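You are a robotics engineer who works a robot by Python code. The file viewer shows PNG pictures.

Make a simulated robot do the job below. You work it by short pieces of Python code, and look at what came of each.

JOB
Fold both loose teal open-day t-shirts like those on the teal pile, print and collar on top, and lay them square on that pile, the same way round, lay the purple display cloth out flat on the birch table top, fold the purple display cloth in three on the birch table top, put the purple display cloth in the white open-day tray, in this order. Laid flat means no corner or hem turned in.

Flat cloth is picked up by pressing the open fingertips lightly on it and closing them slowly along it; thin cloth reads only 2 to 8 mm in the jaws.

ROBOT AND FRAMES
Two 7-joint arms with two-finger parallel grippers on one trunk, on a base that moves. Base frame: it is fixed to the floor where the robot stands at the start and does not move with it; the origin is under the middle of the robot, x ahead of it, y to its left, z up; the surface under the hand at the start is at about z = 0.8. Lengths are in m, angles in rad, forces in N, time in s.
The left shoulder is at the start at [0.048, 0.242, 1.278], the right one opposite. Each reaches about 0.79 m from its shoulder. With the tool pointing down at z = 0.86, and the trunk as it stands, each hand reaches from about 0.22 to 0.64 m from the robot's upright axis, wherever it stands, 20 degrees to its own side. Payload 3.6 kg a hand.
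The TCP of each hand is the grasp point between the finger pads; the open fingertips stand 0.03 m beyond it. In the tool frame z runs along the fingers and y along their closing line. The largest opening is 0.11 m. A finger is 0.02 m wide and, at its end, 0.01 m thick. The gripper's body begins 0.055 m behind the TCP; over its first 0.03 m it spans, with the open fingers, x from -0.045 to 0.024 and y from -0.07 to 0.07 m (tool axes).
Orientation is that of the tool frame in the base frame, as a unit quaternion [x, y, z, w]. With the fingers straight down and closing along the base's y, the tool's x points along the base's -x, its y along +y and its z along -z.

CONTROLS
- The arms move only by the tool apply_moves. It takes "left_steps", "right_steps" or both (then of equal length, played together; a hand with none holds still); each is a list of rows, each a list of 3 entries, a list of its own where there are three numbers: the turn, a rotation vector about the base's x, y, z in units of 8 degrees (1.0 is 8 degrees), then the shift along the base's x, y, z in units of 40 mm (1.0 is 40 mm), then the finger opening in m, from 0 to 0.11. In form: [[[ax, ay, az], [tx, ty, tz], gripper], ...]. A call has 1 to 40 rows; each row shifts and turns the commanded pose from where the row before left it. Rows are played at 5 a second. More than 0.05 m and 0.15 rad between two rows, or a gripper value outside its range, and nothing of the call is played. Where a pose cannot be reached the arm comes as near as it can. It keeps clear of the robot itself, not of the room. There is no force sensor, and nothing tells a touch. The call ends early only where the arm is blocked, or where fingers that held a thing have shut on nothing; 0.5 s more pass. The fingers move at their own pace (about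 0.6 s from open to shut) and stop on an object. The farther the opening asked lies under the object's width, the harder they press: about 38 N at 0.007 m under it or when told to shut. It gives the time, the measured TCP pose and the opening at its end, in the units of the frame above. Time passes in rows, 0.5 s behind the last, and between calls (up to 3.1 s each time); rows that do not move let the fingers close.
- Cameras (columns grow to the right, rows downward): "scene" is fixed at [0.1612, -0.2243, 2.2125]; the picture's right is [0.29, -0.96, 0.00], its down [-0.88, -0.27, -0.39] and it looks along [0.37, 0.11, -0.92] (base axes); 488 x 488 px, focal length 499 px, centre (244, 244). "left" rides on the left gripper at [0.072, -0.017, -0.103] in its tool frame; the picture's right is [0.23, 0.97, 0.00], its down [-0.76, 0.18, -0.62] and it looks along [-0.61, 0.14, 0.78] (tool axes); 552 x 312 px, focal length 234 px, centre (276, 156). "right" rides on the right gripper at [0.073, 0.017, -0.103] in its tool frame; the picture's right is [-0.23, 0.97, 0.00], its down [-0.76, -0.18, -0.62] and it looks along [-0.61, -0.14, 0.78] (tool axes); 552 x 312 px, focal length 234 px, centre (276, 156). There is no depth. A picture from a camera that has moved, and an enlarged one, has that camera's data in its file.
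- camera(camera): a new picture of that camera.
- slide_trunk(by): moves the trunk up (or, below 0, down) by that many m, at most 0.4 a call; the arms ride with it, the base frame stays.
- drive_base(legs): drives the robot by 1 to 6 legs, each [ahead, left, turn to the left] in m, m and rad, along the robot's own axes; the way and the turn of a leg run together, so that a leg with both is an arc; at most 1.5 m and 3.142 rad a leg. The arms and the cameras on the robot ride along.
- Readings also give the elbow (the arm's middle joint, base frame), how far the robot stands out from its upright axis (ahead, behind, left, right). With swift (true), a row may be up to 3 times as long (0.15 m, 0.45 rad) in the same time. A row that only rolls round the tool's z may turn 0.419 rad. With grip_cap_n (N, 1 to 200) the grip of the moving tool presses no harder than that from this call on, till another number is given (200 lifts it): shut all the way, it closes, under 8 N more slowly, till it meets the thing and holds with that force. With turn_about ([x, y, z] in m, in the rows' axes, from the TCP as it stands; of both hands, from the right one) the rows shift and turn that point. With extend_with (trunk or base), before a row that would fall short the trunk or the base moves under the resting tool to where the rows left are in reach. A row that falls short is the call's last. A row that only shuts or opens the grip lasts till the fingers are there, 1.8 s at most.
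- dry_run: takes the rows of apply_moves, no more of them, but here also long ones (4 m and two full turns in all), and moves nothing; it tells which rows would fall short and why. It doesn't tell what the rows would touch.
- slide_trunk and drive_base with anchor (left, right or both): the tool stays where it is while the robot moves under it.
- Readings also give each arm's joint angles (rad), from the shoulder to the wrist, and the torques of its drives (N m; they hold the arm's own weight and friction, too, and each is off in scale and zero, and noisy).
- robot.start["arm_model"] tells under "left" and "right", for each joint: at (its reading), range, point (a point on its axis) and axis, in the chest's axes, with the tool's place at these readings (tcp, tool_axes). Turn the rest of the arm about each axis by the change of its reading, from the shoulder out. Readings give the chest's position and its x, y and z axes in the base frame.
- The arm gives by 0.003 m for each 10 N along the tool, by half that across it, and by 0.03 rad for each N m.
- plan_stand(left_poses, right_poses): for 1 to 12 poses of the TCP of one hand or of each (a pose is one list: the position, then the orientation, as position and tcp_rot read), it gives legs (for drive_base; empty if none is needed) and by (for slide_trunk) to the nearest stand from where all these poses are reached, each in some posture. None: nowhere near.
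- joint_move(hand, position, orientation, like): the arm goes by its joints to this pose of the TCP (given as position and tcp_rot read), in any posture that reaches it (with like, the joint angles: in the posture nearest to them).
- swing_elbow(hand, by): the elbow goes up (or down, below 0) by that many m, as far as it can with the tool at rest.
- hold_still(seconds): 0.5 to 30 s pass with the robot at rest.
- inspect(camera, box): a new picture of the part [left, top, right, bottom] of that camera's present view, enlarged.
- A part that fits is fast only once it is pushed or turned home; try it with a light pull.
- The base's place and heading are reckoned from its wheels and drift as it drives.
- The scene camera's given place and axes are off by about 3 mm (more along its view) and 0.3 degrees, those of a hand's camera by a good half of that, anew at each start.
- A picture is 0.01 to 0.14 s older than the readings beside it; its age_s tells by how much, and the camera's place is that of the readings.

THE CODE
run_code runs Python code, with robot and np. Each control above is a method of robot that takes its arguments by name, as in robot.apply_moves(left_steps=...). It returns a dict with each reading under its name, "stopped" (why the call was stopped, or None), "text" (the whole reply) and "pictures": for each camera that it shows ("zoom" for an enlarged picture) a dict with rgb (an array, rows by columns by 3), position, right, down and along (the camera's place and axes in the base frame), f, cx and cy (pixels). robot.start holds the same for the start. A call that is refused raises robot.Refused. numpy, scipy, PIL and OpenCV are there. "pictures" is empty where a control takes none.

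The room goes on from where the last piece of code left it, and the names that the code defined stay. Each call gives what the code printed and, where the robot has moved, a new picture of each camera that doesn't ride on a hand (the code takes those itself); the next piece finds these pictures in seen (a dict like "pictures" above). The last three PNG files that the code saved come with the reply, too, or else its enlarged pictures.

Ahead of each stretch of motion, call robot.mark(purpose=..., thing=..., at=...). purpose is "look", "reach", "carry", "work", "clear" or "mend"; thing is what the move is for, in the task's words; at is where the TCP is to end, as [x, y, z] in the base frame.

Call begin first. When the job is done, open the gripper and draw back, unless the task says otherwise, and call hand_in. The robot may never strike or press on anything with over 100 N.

Request:
begin()

```text
The code runs in /workdir/runs/start0.
time: 0.0
left_position: [0.3441, 0.0678, 1.4642]
left_tcp_rot: [-0.001, 1.0, 0.003, -0.001]
left_grip_width: 0.11
left_joint angles: [2.632, 0.276, -1.7, 1.319, -1.655, 2.508, -2.978]
left_joint torques: [9.96, 2.16, 3.03, -3.14, -0.12, -0.03, -0.1]
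left_elbow: [0.221, 0.2989, 1.5331]
right_position: [0.2997, -0.1832, 1.4281]
right_tcp_rot: [0.0, 1.0, 0.0, 0.002]
right_grip_width: 0.11
right_joint angles: [2.587, 0.702, -1.573, 1.765, -1.761, 2.592, -2.95]
right_joint torques: [9.05, -2.84, 3.97, -5.08, 0.01, -0.06, 0.0]
right_elbow: [0.2, -0.421, 1.4851]
trunk travel left (down, up): [-0.393, 0.37]
robot x, y, heading: [0.0005, 0.0025, -0.001]
stands out: [0.4, 0.27, 0.37, 0.48]
chest position: [0.0283, -0.0001, 1.2793]
chest axes: [[0.997, 0.0, -0.0776], [0.0, 1.0, 0.0001], [0.0776, -0.0001, 0.997]]
at 0 s; pictures: scene
```

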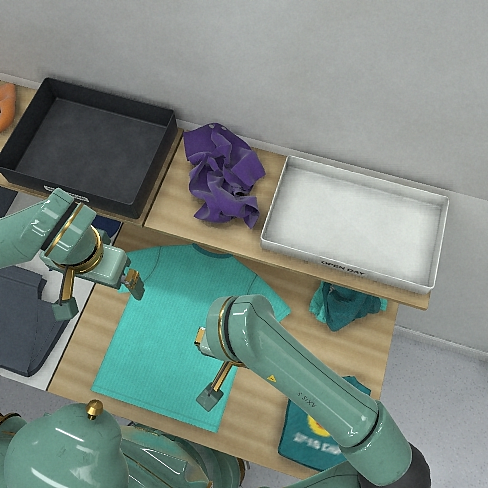

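```python
from PIL import Image
import json
print(robot.start.keys())
for k,v in robot.start.items():
    if k not in('pictures',): print(k, v)
def save(p,name,scale=1):
    im=Image.fromarray(np.asarray(p['rgb']).astype(np.uint8))
    if scale!=1: im=im.resize((int(im.width*scale),int(im.height*scale)),Image.LANCZOS)
    im.save(name)
S0=robot.camera(camera='scene')['pictures']['scene']
L0=robot.camera(camera='left')['pictures']['left']
R0=robot.camera(camera='right')['pictures']['right']
save(S0,'s.png',2);save(L0,'l.png',2);save(R0,'r.png',2)
print({k:v for k,v in S0.items() if k!='rgb'})
print({k:v for k,v in L0.items() if k!='rgb'})
```

```text
dict_keys(['stopped', 'text', 'time', 'left_position', 'left_tcp_rot', 'left_grip_width', 'left_joint angles', 'left_joint torques', 'left_elbow', 'right_position', 'right_tcp_rot', 'right_grip_width', 'right_joint angles', 'right_joint torques', 'right_elbow', 'trunk travel left (down, up)', 'robot x, y, heading', 'stands out', 'chest position', 'chest axes', 'pictures', 'arm_model'])
stopped None
text time: 0.0
left_position: [0.3441, 0.0678, 1.4642]
left_tcp_rot: [-0.001, 1.0, 0.003, -0.001]
left_grip_width: 0.11
left_joint angles: [2.632, 0.276, -1.7, 1.319, -1.655, 2.508, -2.978]
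left_joint torques: [9.96, 2.16, 3.03, -3.14, -0.12, -0.03, -0.1]
left_elbow: [0.221, 0.2989, 1.5331]
right_position: [0.2997, -0.1832, 1.4281]
right_tcp_rot: [0.0, 1.0, 0.0, 0.002]
right_grip_width: 0.11
right_joint angles: [2.587, 0.702, -1.573, 1.765, -1.761, 2.592, -2.95]
right_joint torques: [9.05, -2.84, 3.97, -5.08, 0.01, -0.06, 0.0]
right_elbow: [0.2, -0.421, 1.4851]
trunk travel left (down, up): [-0.393, 0.37]
robot x, y, heading: [0.0005, 0.0025, -0.001]
stands out: [0.4, 0.27, 0.37, 0.48]
chest position: [0.0283, -0.0001, 1.2793]
chest axes: [[0.997, 0.0, -0.0776], [0.0, 1.0, 0.0001], [0.0776, -0.0001, 0.997]]
time 0.0
left_position [0.3441, 0.0678, 1.4642]
left_tcp_rot [-0.001, 1.0, 0.003, -0.001]
left_grip_width 0.11
left_joint angles [2.632, 0.276, -1.7, 1.319, -1.655, 2.508, -2.978]
left_joint torques [9.96, 2.16, 3.03, -3.14, -0.12, -0.03, -0.1]
left_elbow [0.221, 0.2989, 1.5331]
right_position [0.2997, -0.1832, 1.4281]
right_tcp_rot [0.0, 1.0, 0.0, 0.002]
right_grip_width 0.11
right_joint angles [2.587, 0.702, -1.573, 1.765, -1.761, 2.592, -2.95]
right_joint torques [9.05, -2.84, 3.97, -5.08, 0.01, -0.06, 0.0]
right_elbow [0.2, -0.421, 1.4851]
trunk travel left (down, up) [-0.393, 0.37]
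robot x, y, heading [0.0005, 0.0025, -0.001]
stands out [0.4, 0.27, 0.37, 0.48]
chest position [0.0283, -0.0001, 1.2793]
chest axes [[0.997, 0.0, -0.0776], [0.0, 1.0, 0.0001], [0.0776, -0.0001, 0.997]]
arm_model {'left': {'at': [2.63265, 0.27611, -1.69925, 1.31929, -1.65544, 2.50839, -2.97771], 'range': [[-1.15192, 2.96706], [-0.40143, 2.56563], [-2.56563, 2.56563], [0.03491, 2.51327], [-2.86234, 2.86234], [-2.86234, 2.86234], [-3.00197, 3.00197]], 'point': [[0.0195, 0.1738, 0.0002], [0.0195, 0.2418, 0.0002], [0.0634, 0.2673, 0.0789], [0.1728, 0.2991, 0.2675], [0.2167, 0.2348, 0.3247], [0.2858, 0.0671, 0.3986], [0.2899, 0.0674, 0.3438]], 'axis': [[0.0, -1.0, 0.0001], [-0.8734, 0.0, 0.487], [-0.4685, -0.2727, -0.8403], [0.8492, 0.1233, -0.5135], [-0.3525, 0.8563, -0.3775], [0.1008, 0.852, 0.5137], [-0.0754, -0.0052, 0.9971]], 'slides': [False, False, False, False, False, False, False], 'tcp': [0.3001, 0.0681, 0.2092], 'tool_axes': [[-0.9972, -0.0025, -0.0754], [-0.0028, 1.0, 0.005], [0.0754, 0.0052, -0.9971]]}, 'right': {'at': [2.58605, 0.70092, -1.57289, 1.76435, -1.76104, 2.59199, -2.94961], 'range': [[-1.15192, 2.96706], [-0.40143, 2.56563], [-2.56563, 2.56563], [0.03491, 2.51327], [-2.86234, 2.86234], [-2.86234, 2.86234], [-3.00197, 3.00197]], 'point': [[0.0195, -0.1736, 0.0002], [0.0195, -0.2416, 0.0002], [0.0572, -0.302, 0.061], [0.1552, -0.4205, 0.2188], [0.1924, -0.3542, 0.2784], [0.2429, -0.183, 0.3591], [0.2474, -0.183, 0.3043]], 'axis': [[0.0, -1.0, 0.0001], [0.8498, 0.0, -0.5271], [0.4029, -0.6449, 0.6495], [-0.849, 0.0017, 0.5283], [0.258, 0.874, 0.4118], [-0.1239, 0.85, -0.5119], [0.0818, 0.0001, -0.9967]], 'slides': [False, False, False, False, False, False, False], 'tcp': [0.2584, -0.183, 0.1697], 'tool_axes': [[-0.9966, -0.0003, -0.0818], [-0.0003, 1.0, 0.0001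], [0.0818, 0.0001, -0.9967]]}}
{'position': array([ 0.1612, -0.2243,  2.2125]), 'right': array([ 0.2904, -0.9569,  0.    ]), 'down': array([-0.8814, -0.2675, -0.3894]), 'along': array([ 0.3726,  0.1131, -0.9211]), 'f': 499.1, 'cx': 244.0, 'cy': 244.0, 'age_s': 0.075}
{'position': array([0.2719, 0.0506, 1.5678]), 'right': array([-0.2296,  0.9733,  0.0064]), 'down': array([0.7632, 0.1759, 0.6218]), 'along': array([ 0.604 ,  0.1477, -0.7832]), 'f': 234.2, 'cx': 276.0, 'cy': 156.0, 'age_s': 0.014}
at 0 s; pictures: s.png, l.png, r.png
```

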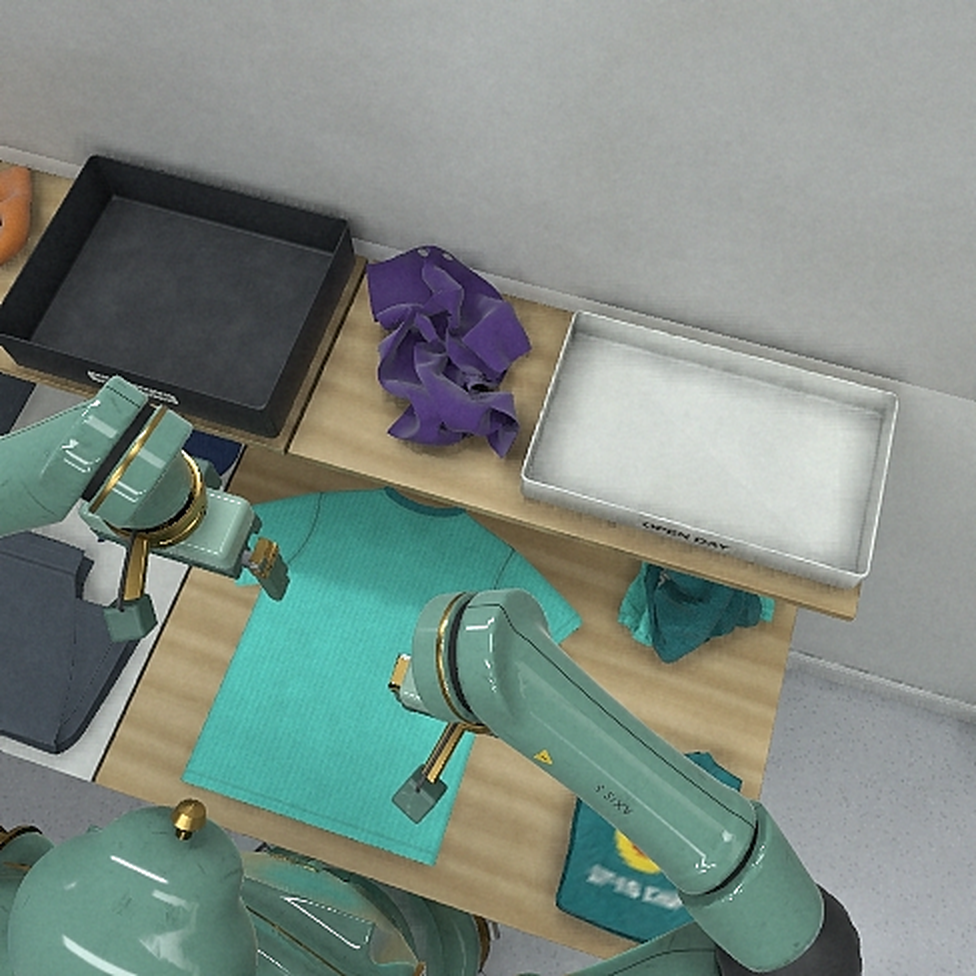

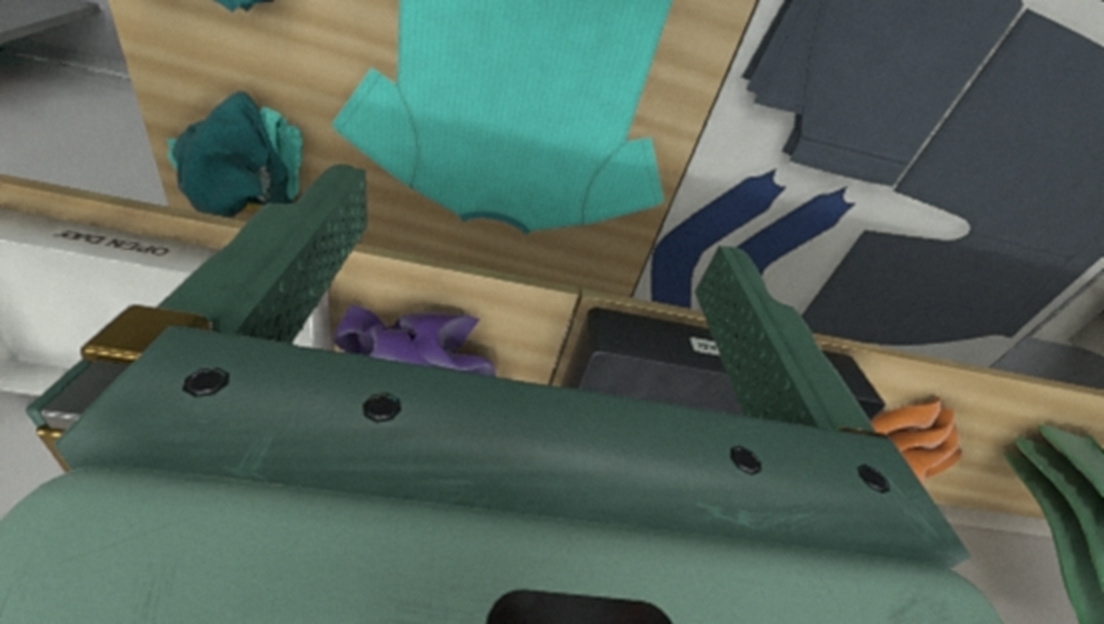

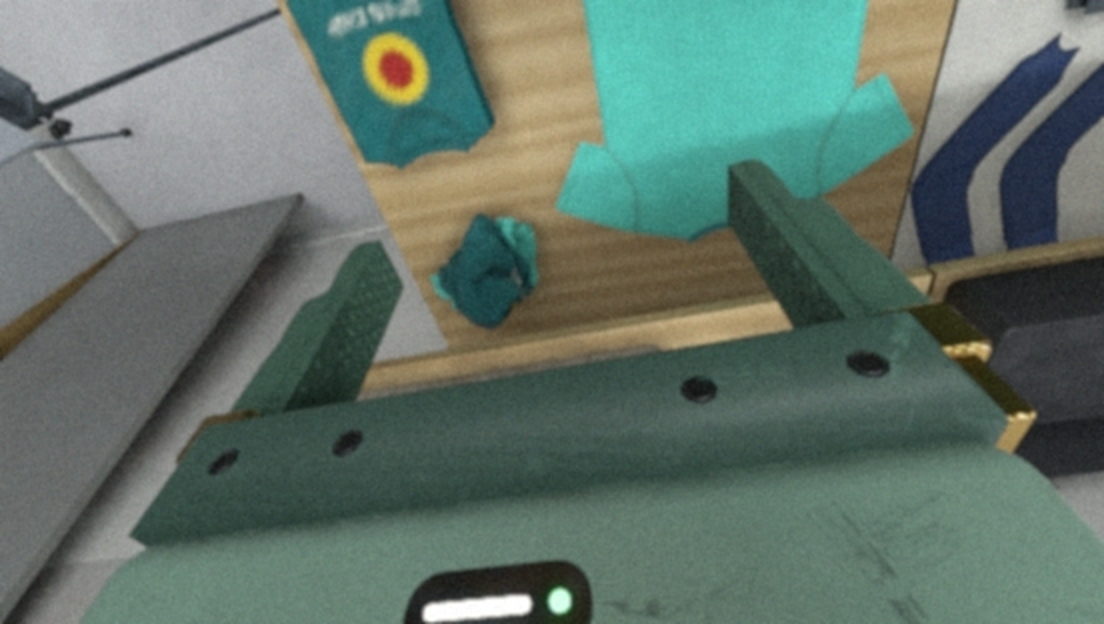

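```python
import cv2
from scipy.spatial.transform import Rotation as Rot
def proj(p,P):
    P=np.asarray(P,float); d=P-np.asarray(p['position'])
    z=d@np.asarray(p['along']); 
    return np.stack([p['cx']+p['f']*(d@np.asarray(p['right']))/z, p['cy']+p['f']*(d@np.asarray(p['down']))/z],-1)
def ray(p,u,v):
    d=np.asarray(p['along'])+(u-p['cx'])/p['f']*np.asarray(p['right'])+(v-p['cy'])/p['f']*np.asarray(p['down'])
    return d/np.linalg.norm(d)
def bp(p,u,v,z=0.8):
    d=ray(p,u,v); o=np.asarray(p['position']); return o+d*(z-o[2])/d[2]
def tri(*obs):
    A=np.zeros((3,3));b=np.zeros(3)
    for p,u,v in obs:
        d=ray(p,u,v);M=np.eye(3)-np.outer(d,d);A+=M;b+=M@np.asarray(p['position'])
    X=np.linalg.solve(A,b)
    return X,[np.round(proj(p,X)-[u,v],1) for p,u,v in obs]
def ortho(p,z=0.8,xr=(0.15,1.05),yr=(-0.8,0.45),res=0.00125,grid=True,name=None):
    xs=np.arange(xr[1],xr[0],-res); ys=np.arange(yr[1],yr[0],-res)
    X,Y=np.meshgrid(xs,ys,indexing='ij')
    P=np.stack([X,Y,np.full_like(X,z)],-1)
    uv=proj(p,P).astype(np.float32)
    dep=(P-np.asarray(p['position']))@np.asarray(p['along'])
    uv[dep<0.01]=-100
    im=cv2.remap(np.asarray(p['rgb']).astype(np.uint8),uv[...,0]-0.5,uv[...,1]-0.5,cv2.INTER_CUBIC)
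    if grid:
        ov=im.copy()
        for x in np.arange(np.ceil(xr[0]*10)/10,xr[1],0.1):
            r=int(round((xr[1]-x)/res)); cv2.line(ov,(0,r),(im.shape[1],r),(255,255,0),1); cv2.putText(im,'%.1f'%x,(2,r-2),0,0.45,(255,0,0),1); cv2.putText(ov,'%.1f'%x,(2,r-2),0,0.45,(255,0,0),1)
        for y in np.arange(np.ceil(yr[0]*10)/10,yr[1],0.1):
            c=int(round((yr[1]-y)/res)); cv2.line(ov,(c,0),(c,im.shape[0]),(255,255,0),1); cv2.putText(im,'%.1f'%y,(c+2,12),0,0.45,(255,0,0),1); cv2.putText(ov,'%.1f'%y,(c+2,12),0,0.45,(255,0,0),1)
        im=cv2.addWeighted(im,0.7,ov,0.3,0)
    if name: Image.fromarray(im).save(name)
    return im
ortho(S0,name='a.png');ortho(L0,name='b.png');ortho(R0,name='c.png')
```

```text
at 0 s; pictures: a.png, b.png, c.png
```

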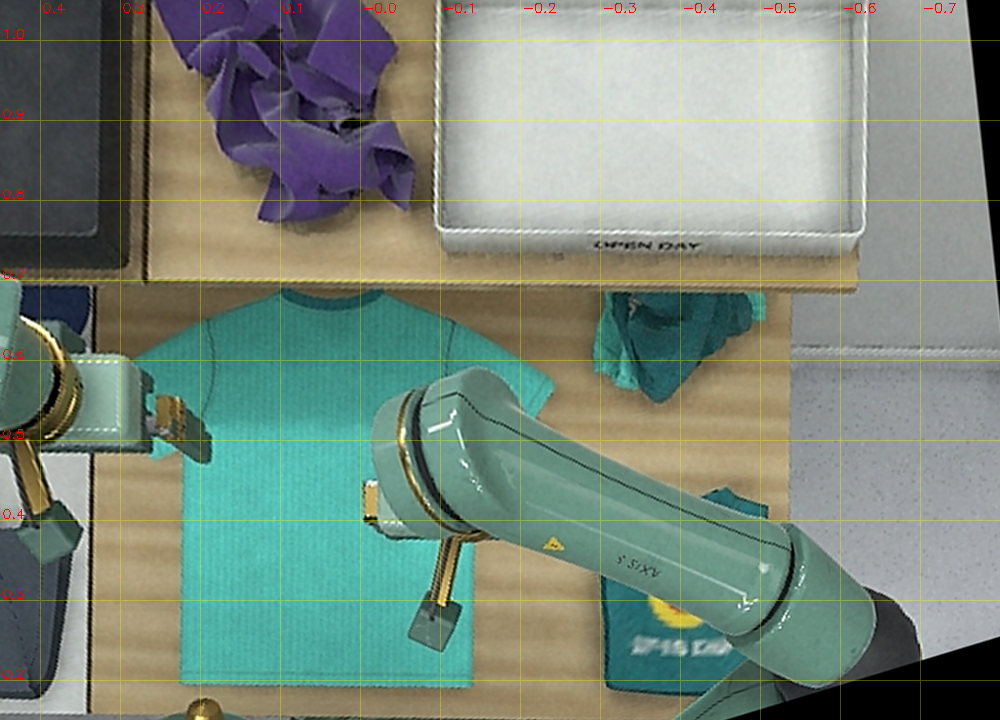

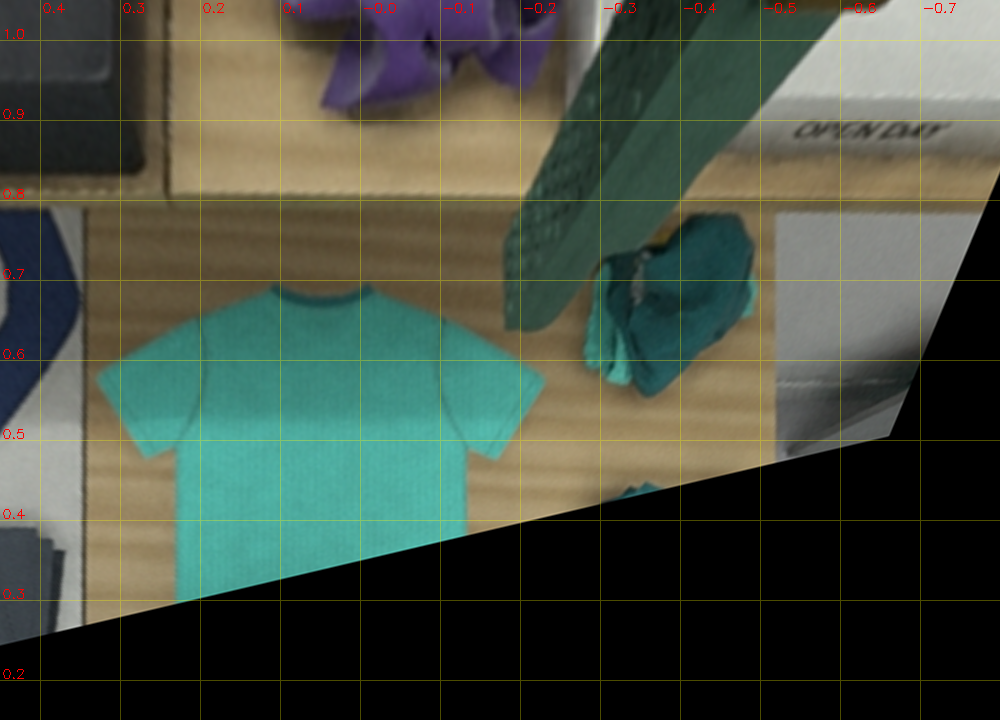

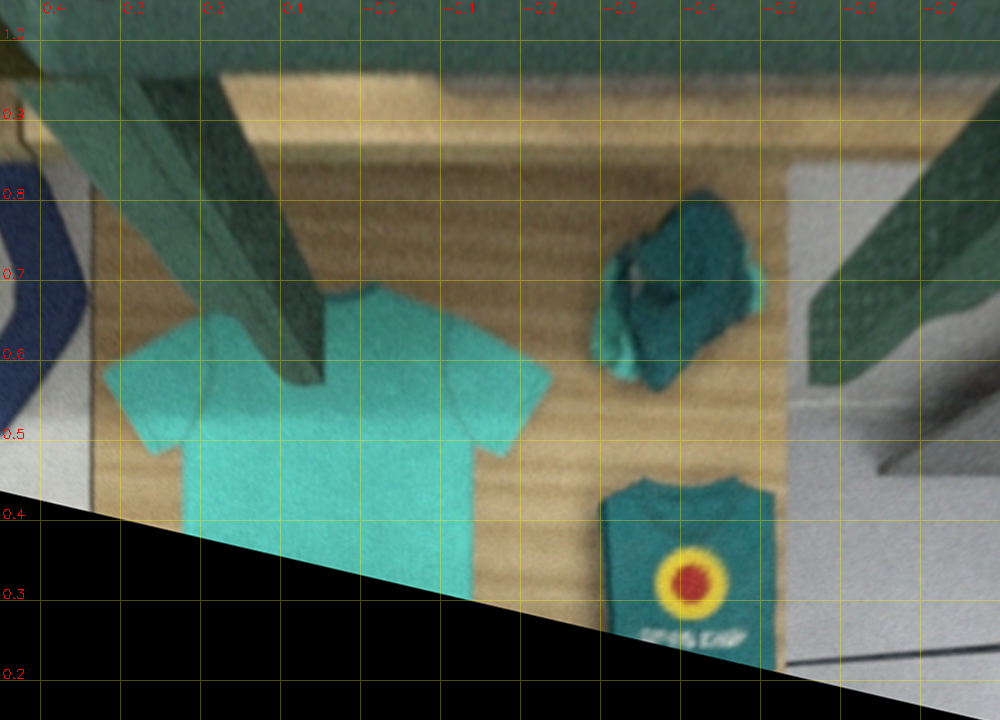

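```python
print(tri((S0,145,226),(L0,289,146)))
def zoom(cam,box,name=None):
    p=robot.inspect(camera=cam,box=box)['pictures']['zoom']
    if name: save(p,name)
    return p
Z1=zoom('right',[130,0,290,180],'a.png')
Z2=zoom('scene',[260,340,400,480],'b.png')
Z3=zoom('scene',[160,100,300,240],'c.png')
print({k:v for k,v in Z1.items() if k!='rgb'},Z1['rgb'].shape)
```

```text
(array([0.58119629, 0.15595025, 1.1173104 ]), [array([-0.9, -0.8]), array([-0.9, -0.8])])
{'position': array([ 0.2266, -0.1659,  1.5318]), 'right': array([0.2271, 0.9739, 0.0013]), 'down': array([ 0.7596, -0.178 ,  0.6256]), 'along': array([ 0.6094, -0.141 , -0.7802]), 'f': 406.0, 'cx': 390.4, 'cy': 270.4, 'age_s': 0.018} (312, 552, 3)
at 0 s; pictures: a.png, b.png, c.png
```

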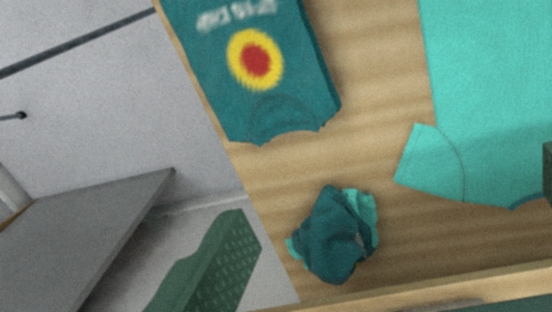

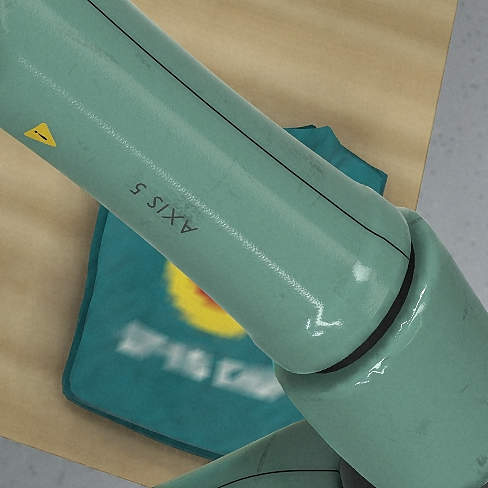

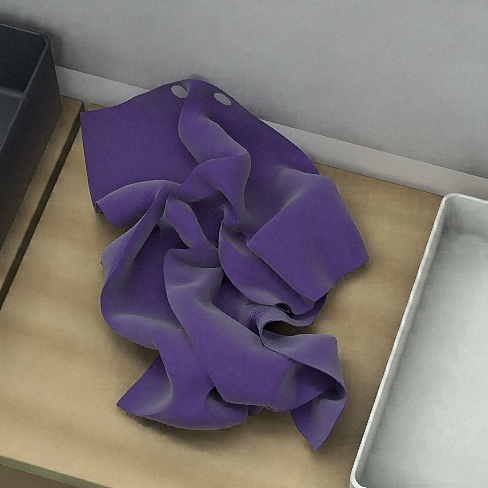

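```python
def zoomv(cam,box,name=None,scale=2):
    p=robot.inspect(camera=cam,box=box)['pictures']['zoom']
    if name: save(p,name,scale)
    return p
Z1=zoomv('right',[200,90,290,175],'a.png')
Z2=zoomv('left',[70,35,170,115],'b.png')
Z3=zoomv('scene',[300,260,400,345],'c.png')
```

```text
at 0 s; pictures: a.png, b.png, c.png
```

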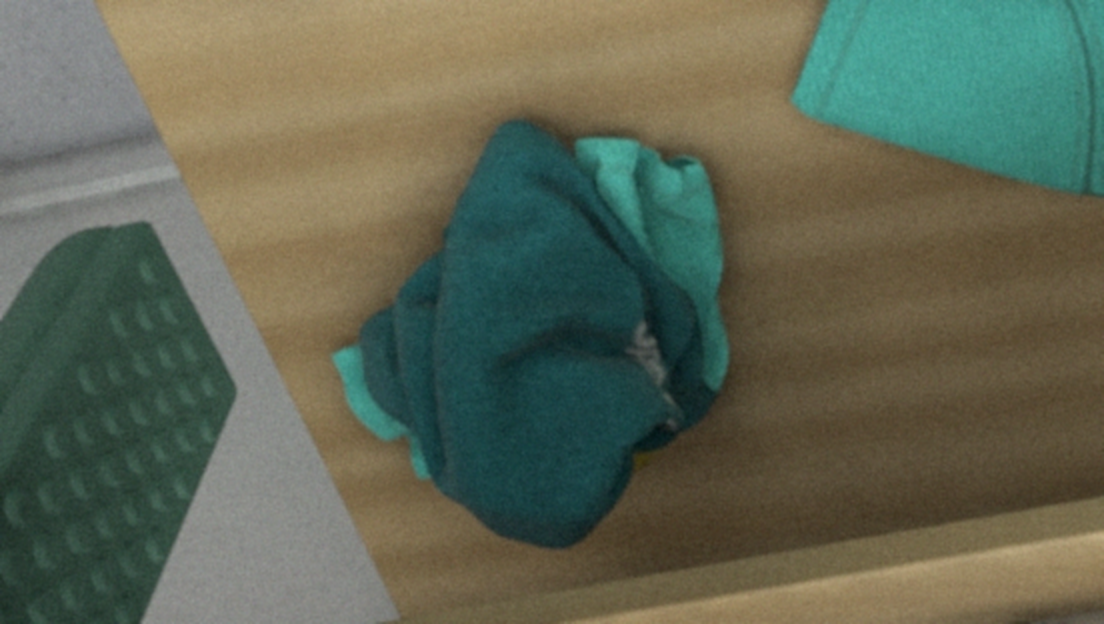

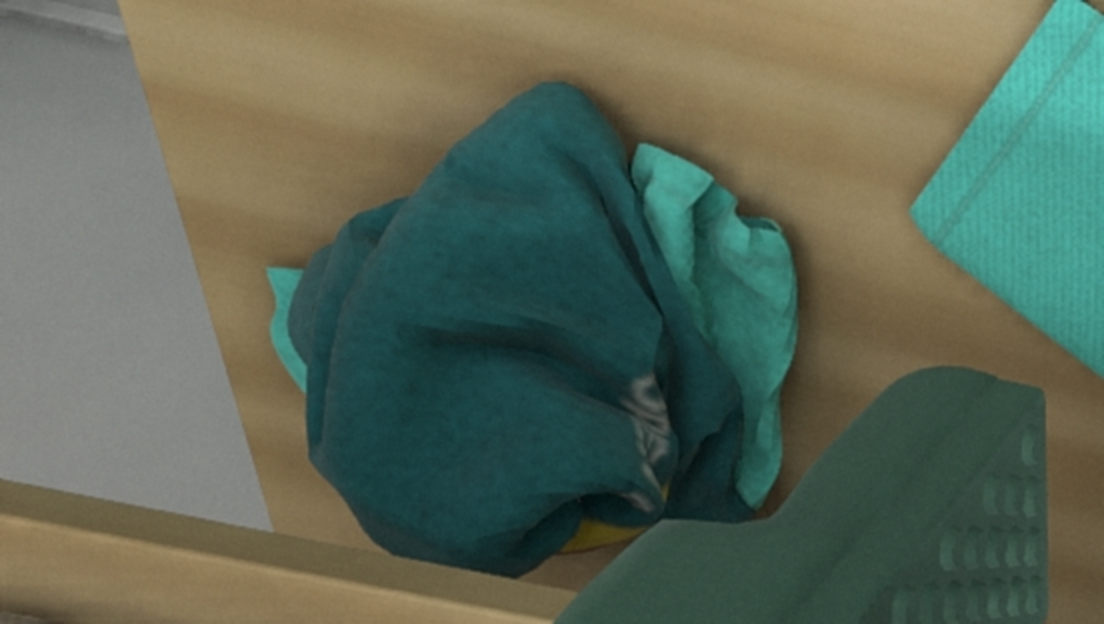

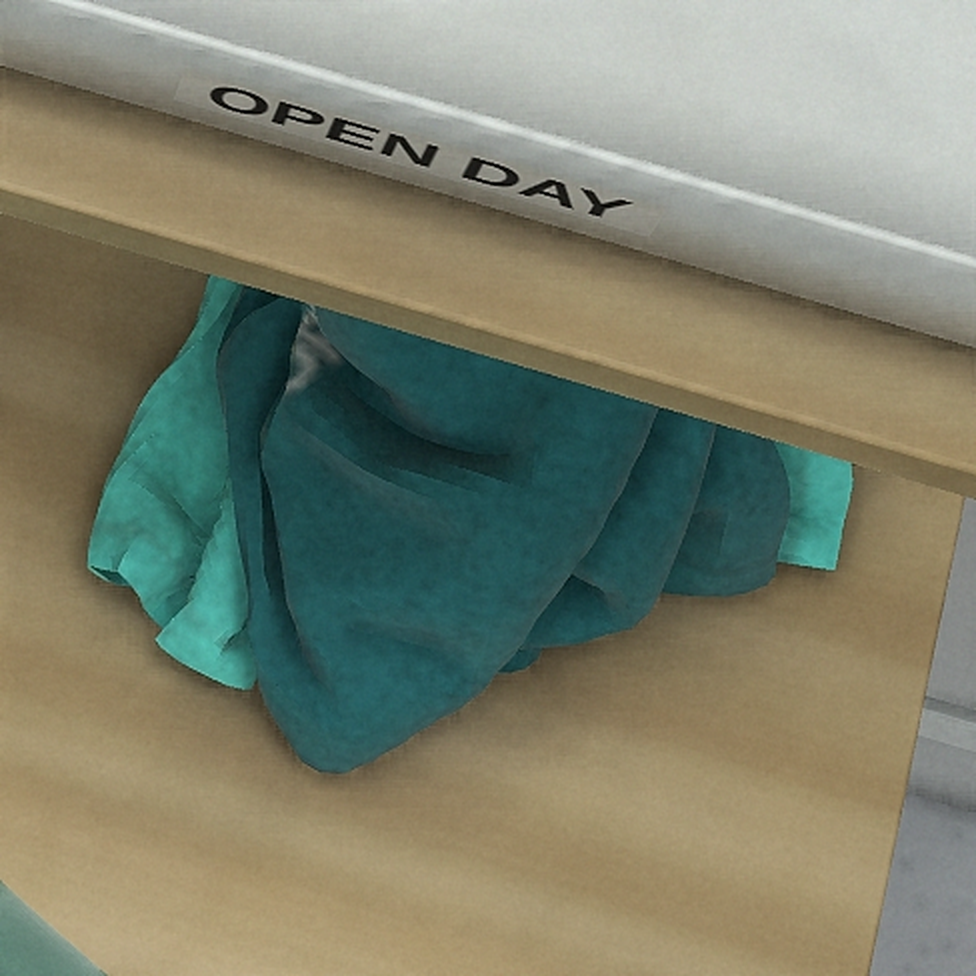

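```python
Z4=zoomv('right',[130,0,270,90],'a.png')
Z5=zoomv('scene',[70,220,310,460],'b.png')
Z6=zoomv('scene',[270,400,350,480],'c.png')
```

```text
at 0 s; pictures: a.png, b.png, c.png
```

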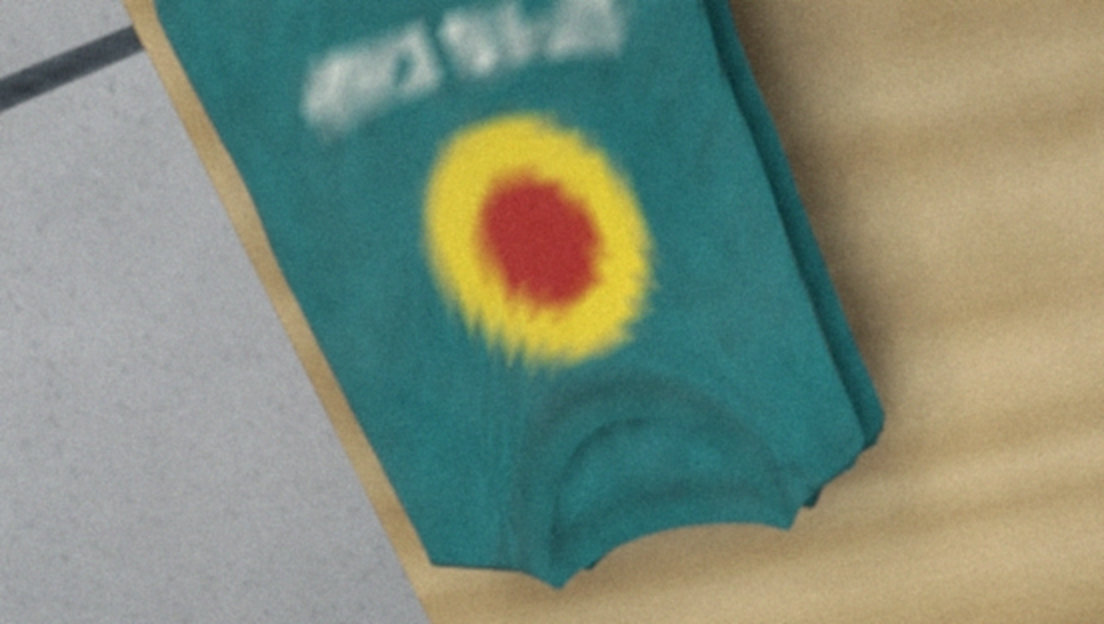

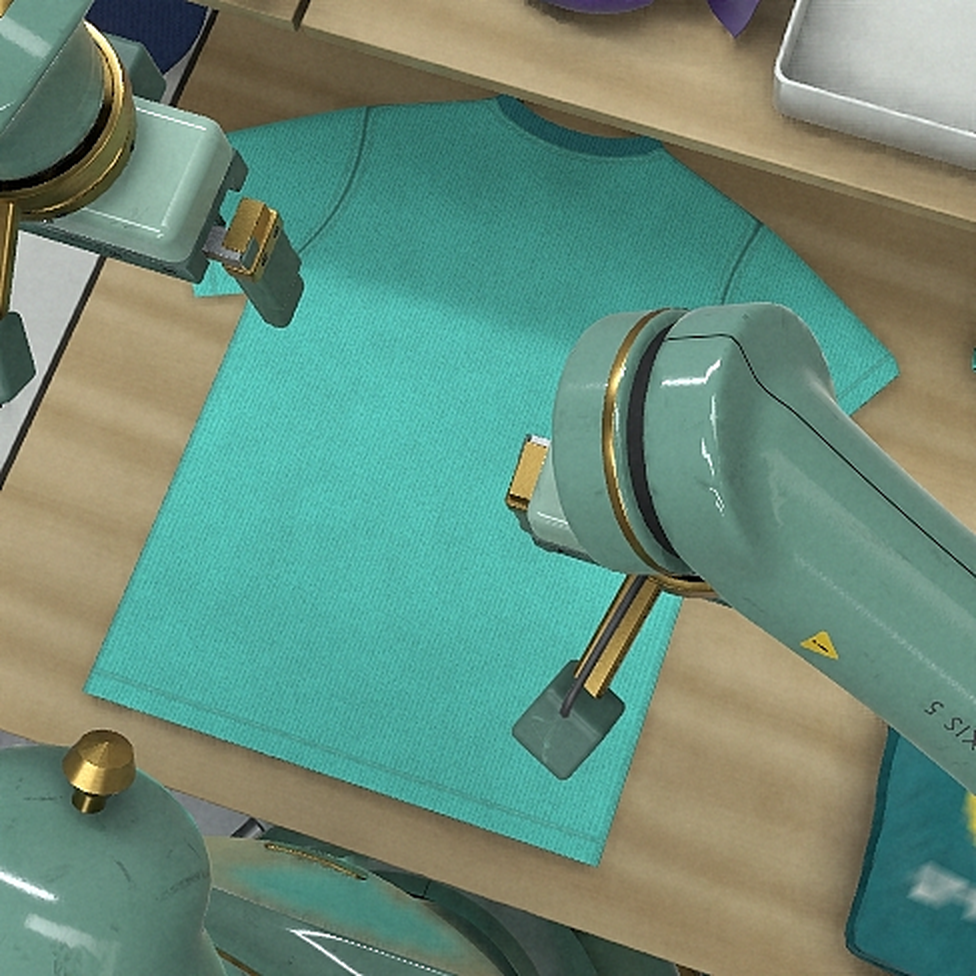

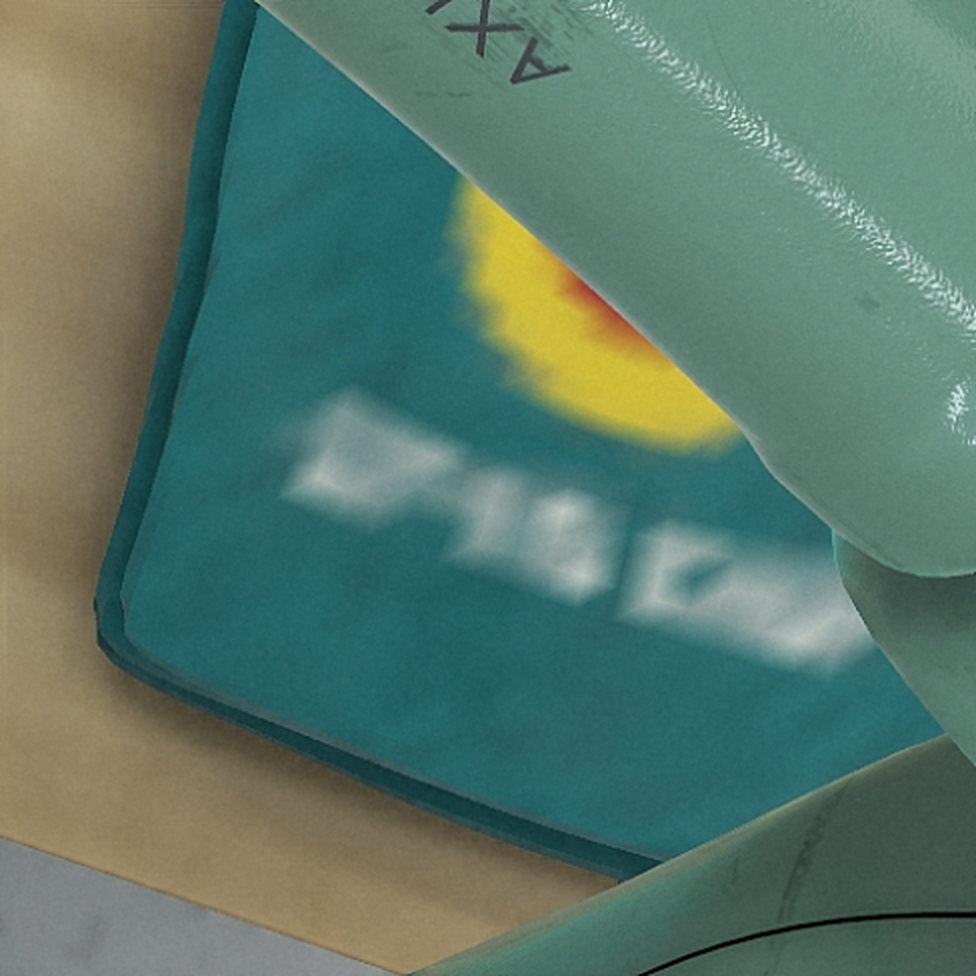

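```python
print('sleeve tip',tri((Z1,396,50.5),(Z2,455,105.5),(Z5,449.5,187.5)))
print('L-S',tri((Z2,455,105.5),(Z5,449.5,187.5)))
print('R-S',tri((Z1,396,50.5),(Z5,449.5,187.5)))
print('crumple tip',tri((Z1,167,176.5),(Z2,133.5,134),(Z3,418,285)))
for n,(u,v) in dict(hemL=(83,692),hemR=(598,867),slR=(899,375),slLlow=(196,296),neckL=(497,97),neckR=(664,149),shL=(370,105),shR=(758,217)).items():
    print(n,bp(Z5,u/2,v/2,0.802).round(4))
for z in (0.82,0.83,0.84):
  print(z,[bp(Z4,u/2,v/2,z).round(3)[:2] for u,v in [(432,563),(558,587),(791,529),(863,447),(540,238)]], bp(Z6,128/2,640/2,z).round(3))

lib = r'''
import numpy as np
from scipy.spatial.transform import Rotation as Rot, Slerp
from scipy.interpolate import CubicSpline, PchipInterpolator
'''
from scipy.spatial.transform import Slerp
from scipy.interpolate import CubicSpline, PchipInterpolator
R_DOWN=Rot.from_quat([0,1,0,0])
def ori(yaw=0,pitch=0,roll=0):
    # degrees. yaw about z (applied first), then pitch>0: fingers point to +x ; roll>0: fingers point to +y
    return Rot.from_euler('x',roll,degrees=True)*Rot.from_euler('y',-pitch,degrees=True)*Rot.from_euler('z',yaw,degrees=True)*R_DOWN
print(ori(0,20,0).apply([0,0,1]),ori(0,0,20).apply([0,0,1]))
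AM=robot.start['arm_model']
def fk(hand,rd):
    m=AM[hand]; q=np.array(rd[hand+'_joint angles']); dq=q-np.array(m['at'])
    T=np.eye(4); pts=[]
    for p,a,d in zip(m['point'],m['axis'],dq):
        p=np.array(p);a=np.array(a)/np.linalg.norm(a)
        pts.append((T@np.r_[p,1])[:3])
        Rm=Rot.from_rotvec(a*d).as_matrix(); Ti=np.eye(4);Ti[:3,:3]=Rm;Ti[:3,3]=p-Rm@p
        T=T@Ti
    pts.append((T@np.r_[m['tcp'],1])[:3])
    C=np.array(rd['chest axes']).T; c=np.array(rd['chest position'])
    return np.array([c+C@p for p in pts])
print(fk('left',robot.start).round(3)); print(fk('right',robot.start).round(3))
```

```text
sleeve tip (array([ 0.57857588, -0.24149319,  0.78358332]), [array([-0.5, -7.2]), array([-5.1, -1.9]), array([-0.6, -5.3])])
L-S (array([ 0.57976127, -0.24329871,  0.7698824 ]), [array([-1.3, -6. ]), array([-0. , -3.2])])
R-S (array([ 0.55624865, -0.24009009,  0.8414822 ]), [array([-4.2, -1.1]), array([-2.1, -1.8])])
crumple tip (array([ 0.66421745, -0.507115  ,  0.78272407]), [array([-0.8, -6.4]), array([-6.4, -2.6]), array([ -1.9, -13.8])])
hemL [0.1954 0.2243 0.802 ]
hemR [ 0.1913 -0.1407  0.802 ]
slR [ 0.5659 -0.2441  0.802 ]
slLlow [0.4748 0.2582 0.802 ]
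neckL [0.6861 0.1011 0.802 ]
neckR [ 0.6825 -0.0321  0.802 ]
shL [0.6521 0.1905 0.802 ]
shR [ 0.6512 -0.1143  0.802 ]
0.82 [array([ 0.427, -0.509]), array([ 0.45 , -0.459]), array([ 0.449, -0.347]), array([ 0.423, -0.305]), array([ 0.316, -0.405])] [ 0.194 -0.312  0.82 ]
0.83 [array([ 0.424, -0.504]), array([ 0.447, -0.454]), array([ 0.446, -0.345]), array([ 0.42 , -0.304]), array([ 0.315, -0.402])] [ 0.194 -0.312  0.83 ]
0.84 [array([ 0.422, -0.499]), array([ 0.444, -0.45 ]), array([ 0.443, -0.342]), array([ 0.417, -0.302]), array([ 0.314, -0.399])] [ 0.194 -0.311  0.84 ]
[ 0.34202014  0.         -0.93969262] [ 0.          0.34202014 -0.93969262]
[[0.048 0.174 1.278]
 [0.048 0.242 1.278]
 [0.098 0.267 1.353]
 [0.222 0.299 1.532]
 [0.27  0.235 1.586]
 [0.345 0.067 1.654]
 [0.344 0.067 1.599]
 [0.344 0.068 1.464]]
[[ 0.048 -0.174  1.278]
 [ 0.048 -0.242  1.278]
 [ 0.09  -0.302  1.336]
 [ 0.2   -0.421  1.485]
 [ 0.241 -0.355  1.542]
 [ 0.298 -0.183  1.619]
 [ 0.298 -0.183  1.564]
 [ 0.299 -0.183  1.429]]
at 0 s; pictures: none, as the robot has not moved
```

```python
ST={'rd':robot.start}
CMD={h:dict(p=np.array(robot.start[h+'_position']),R=Rot.from_quat(robot.start[h+'_tcp_rot']),g=0.11) for h in('left','right')}
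def sync(rd=None,hands=('left','right')):
    rd=rd or ST['rd']
    for h in hands:
        CMD[h]['p']=np.array(rd[h+'_position']);CMD[h]['R']=Rot.from_quat(rd[h+'_tcp_rot'])
def tip2tcp(tip,R): return np.asarray(tip,float)-R.apply([0,0,0.03])
def tcp2tip(p,R): return np.asarray(p,float)+R.apply([0,0,0.03])
def cur_tip(h): return tcp2tip(CMD[h]['p'],CMD[h]['R'])
def track(h,wps,start=None):
    """wps: list of (nrows, tip, R or None, grip or None). smooth (pchip) through fingertip waypoints; returns list of (tcp,R,g)"""
    s=start or (cur_tip(h),CMD[h]['R'],CMD[h]['g'])
    ts=[0];P=[np.array(s[0],float)];Rs=[s[1]];G=[s[2]]
    for n,tip,R,g in wps:
        ts.append(ts[-1]+n);P.append(P[-1] if tip is None else np.array(tip,float));Rs.append(Rs[-1] if R is None else R);G.append(G[-1] if g is None else g)
    ts=np.array(ts,float);t=np.arange(1,int(ts[-1])+1)
    Pp=PchipInterpolator(ts,np.array(P))(t) if len(ts)>2 else np.array([P[0]+(P[1]-P[0])*k/ts[-1] for k in t])
    Rr=Slerp(ts,Rot.concatenate(Rs))(t);Gg=np.interp(t,ts,G)
    return [(tip2tcp(Pp[i],Rr[i]),Rr[i],float(Gg[i])) for i in range(len(t))]
def rows(h,tr,p=None,R=None):
    p=CMD[h]['p'] if p is None else p;R=CMD[h]['R'] if R is None else R;out=[]
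    for q,Q,g in tr:
        out.append([list(map(float,(Q*R.inv()).as_rotvec()/np.radians(8))),list(map(float,(q-p)/0.04)),float(np.clip(g,0,0.11))]);p,R=q,Q
    return out
def lim(r): return max(np.linalg.norm(x[1])*0.04 for x in r),max(np.linalg.norm(x[0])*np.radians(8) for x in r)
def show(rd):
    for h in('left','right'):
        p=np.array(rd[h+'_position']);R=Rot.from_quat(rd[h+'_tcp_rot'])
        print(h[0],'tip',tcp2tip(p,R).round(4),'err',((p-CMD[h]['p'])*1000).round(1),'rerr %.3f'%(R*CMD[h]['R'].inv()).magnitude(),'g',rd[h+'_grip_width'],'elb',rd[h+'_elbow'],'q',rd[h+'_joint angles'])
    print('t',rd['time'],'stopped',rd['stopped'],'chest',rd['chest position'],'base',rd['robot x, y, heading'])
def dry(L=None,R=None,**kw):
    a={}
    if L: a['left_steps']=rows('left',L)
    if R: a['right_steps']=rows('right',R)
    for k,v in a.items(): print(k,len(v),np.round(lim(v),3))
    r=robot.dry_run(**a,**kw);print(r['text']);return r
def go(L=None,R=None,quiet=False,**kw):
    n=len(L or R)
    if L and R: assert len(L)==len(R),(len(L),len(R))
    for h,tr in(('left',L),('right',R)):
        if tr:
            a,b=lim(rows(h,tr));f=3 if kw.get('swift') else 1
            assert a<=0.05*f and b<=0.15*f,(h,a,b)
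    for i in range(0,n,40):
        a={}
        if L: a['left_steps']=rows('left',L[i:i+40])
        if R: a['right_steps']=rows('right',R[i:i+40])
        rd=robot.apply_moves(**a,**kw);ST['rd']=rd
        for h,tr in(('left',L),('right',R)):
            if tr: CMD[h].update(p=tr[i:i+40][-1][0],R=tr[i:i+40][-1][1],g=tr[i:i+40][-1][2])
        if rd['stopped']:
            print('STOPPED',rd['text']);show(rd);sync(rd);raise RuntimeError('stopped')
    if not quiet: show(rd)
    return rd
L=track('left',[(10,[0.30,0.02,1.10],ori(0,0,0),0.06),(10,[0.215,-0.115,0.84],ori(0,0,0),0.035)])
R=track('right',[(10,[0.40,-0.21,1.08],ori(0,12,0),0.06),(10,[0.535,-0.195,0.84],ori(0,25,0),0.035)])
dry(L,R)
```

```text
left_steps 20 [0.037 0.001]
right_steps 20 [0.037 0.023]
left hand would fall short: row 13, 14, 15, 16, 17, 18, 19, 20 (row 13: the arm would meet the robot's body; short by 0.022 m and 0.0 rad; another posture of the arm reaches the last pose; with extend_with the robot looks for a place from which the rows are in reach)
at 0 s; pictures: scene
```

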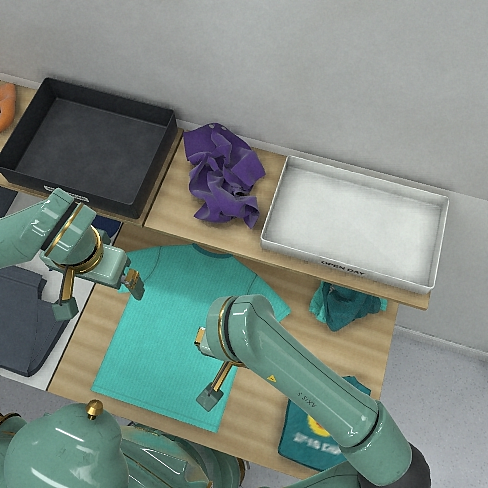

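```python
def pose(tip,R): return list(map(float,np.r_[tip2tcp(tip,R),R.as_quat()]))
for pt in (0,-10,-20,-30):
    print('pitch',pt)
    L=track('left',[(10,[0.32,0.02,1.10],ori(0,pt/2,0),0.06),(10,[0.215,-0.115,0.80],ori(0,pt,0),0.035),(5,[0.215,-0.06,0.86],None,None),(5,[0.215,0.0,0.81],None,None)])
    dry(L,None)
r=robot.plan_stand(left_poses=[pose([0.215,-0.115,0.8],ori()),pose([0.215,0.0,0.8],ori()),pose([0.54,0.28,0.8],ori(0,25))],right_poses=[pose([0.54,-0.2,0.8],ori(0,25)),pose([0.54,0.1,0.8],ori(0,25)),pose([0.215,0.2,0.8],ori())])
print(r['text'])
r=robot.plan_stand(left_poses=[pose([0.66,0.12,0.8],ori(0,30)),pose([0.22,0.12,0.8],ori())],right_poses=[pose([0.66,-0.04,0.8],ori(0,30)),pose([0.22,-0.04,0.8],ori())])
print(r['text'])
```

```text
pitch 0
left_steps 30 [0.046 0.001]
left hand would fall short: row 26, 27 (row 26: the arm would meet the robot's body; short by 0.009 m and 0.0 rad; another posture of the arm reaches the last pose; with extend_with the robot looks for a place from which the rows are in reach)
pitch -10
left_steps 30 [0.046 0.009]
every row is in reach
pitch -20
left_steps 30 [0.046 0.017]
every row is in reach
pitch -30
left_steps 30 [0.046 0.026]
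every row is in reach
legs: [[-0.15, 0.075, 0.0]]
by: -0.3
legs: None
by: None
at 0 s; pictures: scene
```

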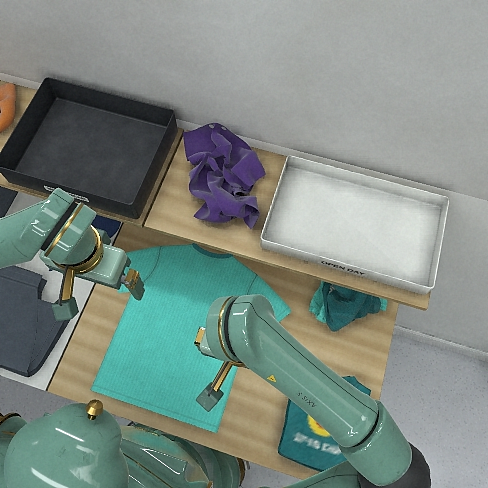

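```python
def wp(*pts):  # long rows for dry runs
    return [(tip2tcp(t,R),R,0.04) for t,R in pts]
oN=ori(0,-15,0);oF=ori(0,25,0)
L=wp(([0.32,0.02,1.10],ori(0,-8)),([0.215,-0.115,0.80],oN),([0.215,-0.06,0.86],oN),([0.215,0.0,0.81],oN),([0.35,0.15,0.9],ori()),([0.54,0.28,0.8],oF),([0.54,0.14,0.92],oF),([0.54,0.0,0.81],oF))
R=wp(([0.40,-0.21,1.08],ori(0,12)),([0.54,-0.2,0.80],oF),([0.54,-0.06,0.92],oF),([0.54,0.08,0.81],oF),([0.38,-0.05,0.9],ori()),([0.215,0.2,0.8],oN),([0.215,0.14,0.86],oN),([0.215,0.08,0.81],oN))
dry(L,R)
for x in (0.62,0.64,0.66):
  for pt in (30,40):
    L=wp(([0.40,0.12,1.05],ori(0,12)),([0.5,0.12,0.86],ori(0,pt)),([x,0.12,0.8],ori(0,pt)))
    R=wp(([0.40,-0.1,1.05],ori(0,12)),([0.5,-0.04,0.86],ori(0,pt)),([x,-0.04,0.8],ori(0,pt)))
    print(x,pt);dry(L,R)
```

```text
left_steps 8 [0.345 0.436]
right_steps 8 [0.333 0.436]
right hand would fall short: row 6 (row 6: the arm would meet the robot's body; short by 0.021 m and 0.017 rad; another posture of the arm reaches the last pose; with extend_with the robot looks for a place from which the rows are in reach)
0.62 30
left_steps 3 [0.392 0.314]
right_steps 3 [0.371 0.314]
every row is in reach
0.62 40
left_steps 3 [0.392 0.489]
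right_steps 3 [0.371 0.489]
left hand would fall short: row 2, 3 (row 2: joint 3, 5 at its end (1 is at the shoulder); short by 0.032 m and 0.087 rad; another posture of the arm reaches the last pose; with extend_with the robot looks for a place from which the rows are in reach)
0.64 30
left_steps 3 [0.392 0.314]
right_steps 3 [0.371 0.314]
every row is in reach
0.64 40
left_steps 3 [0.392 0.489]
right_steps 3 [0.371 0.489]
left hand would fall short: row 2, 3 (row 2: joint 3, 5 at its end (1 is at the shoulder); short by 0.032 m and 0.087 rad; another posture of the arm reaches the last pose; with extend_with the robot looks for a place from which the rows are in reach)
0.66 30
left_steps 3 [0.392 0.314]
right_steps 3 [0.371 0.314]
right hand would fall short: row 3 (row 3: the arm is stretched; short by 0.01 m and 0.0 rad; the last pose is in reach with the trunk moved by -0.1 m; with extend_with the robot looks for a place from which the rows are in reach)
0.66 40
left_steps 3 [0.392 0.489]
right_steps 3 [0.371 0.489]
left hand would fall short: row 2, 3 (row 2: joint 3, 5 at its end (1 is at the shoulder); short by 0.032 m and 0.087 rad; another posture of the arm reaches the last pose; with extend_with the robot looks for a place from which the rows are in reach)
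at 0 s; pictures: scene
```

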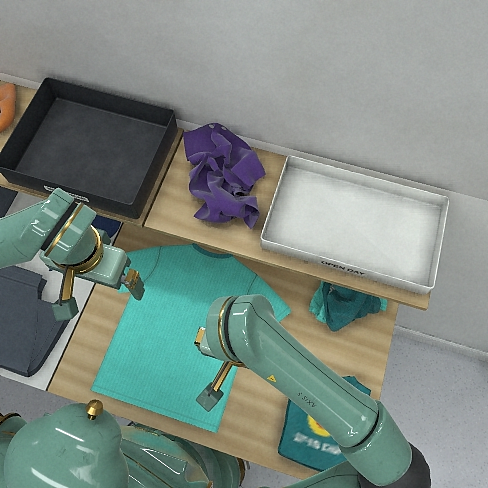

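```python
from scipy.optimize import least_squares
def _rod(a,t):
    K=np.array([[0,-a[2],a[1]],[a[2],0,-a[0]],[-a[1],a[0],0]]);return np.eye(3)+np.sin(t)*K+(1-np.cos(t))*K@K
MOD={}
for h in('left','right'):
    m=AM[h];A=np.array(m['axis']);A/=np.linalg.norm(A,axis=1)[:,None]
    MOD[h]=dict(at=np.array(m['at']),P=np.array(m['point']),A=A,tcp=np.array(m['tcp']),TA=Rot.from_matrix(np.array(m['tool_axes']).T).as_matrix(),rg=np.array(m['range']))
def fkq(h,q,chest=None):
    m=MOD[h];rd=chest or ST['rd'];C=np.array(rd['chest axes']).T;c=np.array(rd['chest position'])
    Rm=C.copy();t=c.copy();pts=[];ax=[]
    for p,a,d in zip(m['P'],m['A'],q-m['at']):
        pts.append(Rm@p+t);ax.append(Rm@a);Ri=_rod(a,d);t=t+Rm@(p-Ri@p);Rm=Rm@Ri
    return Rm@m['tcp']+t,Rm@m['TA'],np.array(pts),np.array(ax)
def ik(h,p,R,q0,wq=0.003,elb=None,chest=None):
    m=MOD[h];Rt=R.as_matrix()
    def f(q):
        a,b,pts,ax=fkq(h,q,chest)
        r=np.r_[a-p,0.2*Rot.from_matrix(b@Rt.T).as_rotvec(),wq*(q-q0)*0.1]
        if elb is not None: r=np.r_[r,0.02*(pts[3]-elb)]
        return r
    s=least_squares(f,np.clip(q0,m['rg'][:,0]+0.011,m['rg'][:,1]-0.011),bounds=(m['rg'][:,0]+0.01,m['rg'][:,1]-0.01),max_nfev=60)
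    return s.x,np.linalg.norm(f(s.x)[:6])
rng=np.random.default_rng(0)
def sols(h,tip,R,n=25,chest=None):
    out=[];m=MOD[h]
    for i in range(n):
        q0=rng.uniform(m['rg'][:,0],m['rg'][:,1]);q,e=ik(h,tip2tcp(tip,R),R,q0,chest=chest)
        if e<2e-3: out.append(q)
    out.sort(key=lambda q:(q[5]>0,q[2]));return out
for h,tip,R_ in [('left',[0.4,0.12,0.8],ori()),('right',[0.4,-0.1,0.8],ori())]:
    print(h)
    for q in sols(h,tip,R_,40): print(q.round(2),fkq(h,q)[2][3].round(2))
```

```text
left
[ 1.26  0.47 -1.91  1.64  1.51 -1.31  1.69] [0.31 0.36 1.16]
[ 0.87  0.49 -1.37  1.63  1.41 -1.71  1.64] [0.26 0.36 1.08]
[ 0.79  0.48 -1.26  1.63  1.38 -1.79  1.63] [0.24 0.36 1.06]
[ 0.61  0.4  -1.    1.63  1.3  -1.97  1.58] [0.21 0.34 1.03]
[ 0.47  0.29 -0.78  1.63  1.21 -2.12  1.5 ] [0.18 0.31 1.  ]
[ 0.33  0.12 -0.53  1.63  1.04 -2.26  1.36] [0.15 0.26 0.98]
[ 0.32  0.09 -0.5   1.63  1.02 -2.27  1.33] [0.15 0.26 0.98]
[ 0.21 -0.27 -0.12  1.63  0.55 -2.25  0.9 ] [0.11 0.16 0.98]
[ 0.2  -0.39  0.    1.63  0.37 -2.18  0.73] [0.11 0.12 1.  ]
[ 1.43  0.39 -2.16  1.64 -2.17  1.09 -2.03] [0.33 0.34 1.2 ]
[ 1.17  0.49 -1.78  1.64 -2.45  1.41 -2.26] [0.3  0.36 1.14]
[ 1.1   0.5  -1.69  1.64 -2.53  1.48 -2.32] [0.29 0.37 1.13]
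[ 0.86  0.49 -1.35  1.64 -2.8   1.73 -2.56] [0.26 0.36 1.08]
[ 0.25 -0.08 -0.31  1.63  2.28  2.3   2.62] [0.13 0.21 0.98]
[ 0.2  -0.39  0.    1.63  1.98  2.18  2.35] [0.11 0.12 0.99]
right
[ 1.56  0.24 -2.35  1.61  1.64 -0.9   1.71] [ 0.35 -0.29  1.23]
[ 1.53  0.26 -2.32  1.61  1.63 -0.94  1.72] [ 0.35 -0.3   1.22]
[ 1.41  0.34 -2.13  1.61  1.58 -1.12  1.73] [ 0.34 -0.32  1.19]
[ 1.23  0.42 -1.87  1.61  1.52 -1.35  1.72] [ 0.31 -0.34  1.15]
[ 0.99  0.45 -1.53  1.61  1.44 -1.62  1.69] [ 0.28 -0.35  1.1 ]
[ 0.25 -0.14 -0.3   1.61  0.74 -2.28  1.13] [ 0.13 -0.19  0.98]
[ 0.23 -0.19 -0.26  1.61  0.68 -2.27  1.08] [ 0.12 -0.18  0.98]
[ 0.21 -0.29 -0.16  1.61  0.53 -2.23  0.94] [ 0.12 -0.15  0.99]
[ 0.2  -0.39 -0.05  1.61  0.37 -2.18  0.8 ] [ 0.11 -0.12  1.  ]
[ 1.6   0.19 -2.44  1.61 -1.89  0.82 -1.86] [ 0.36 -0.28  1.24]
[ 1.59  0.2  -2.42  1.61 -1.91  0.84 -1.87] [ 0.36 -0.28  1.24]
[ 1.56  0.24 -2.35  1.61 -1.97  0.9  -1.9 ] [ 0.35 -0.29  1.23]
[ 1.5   0.28 -2.27  1.61 -2.05  0.99 -1.95] [ 0.35 -0.31  1.22]
[ 1.12  0.44 -1.72  1.61 -2.51  1.47 -2.28] [ 0.3  -0.35  1.13]
[ 0.39  0.13 -0.63  1.61  2.64  2.22  2.99] [ 0.16 -0.27  0.99]
[ 0.35  0.08 -0.56  1.61  2.54  2.25  2.9 ] [ 0.16 -0.25  0.98]
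[ 0.2  -0.39 -0.05  1.61  1.99  2.18  2.42] [ 0.11 -0.12  1.  ]
[ 0.2  -0.39 -0.05  1.61  1.99  2.18  2.42] [ 0.11 -0.12  1.  ]
[ 0.2  -0.39 -0.05  1.61  1.99  2.18  2.42] [ 0.11 -0.12  1.  ]
at 0 s; pictures: none, as the robot has not moved
```

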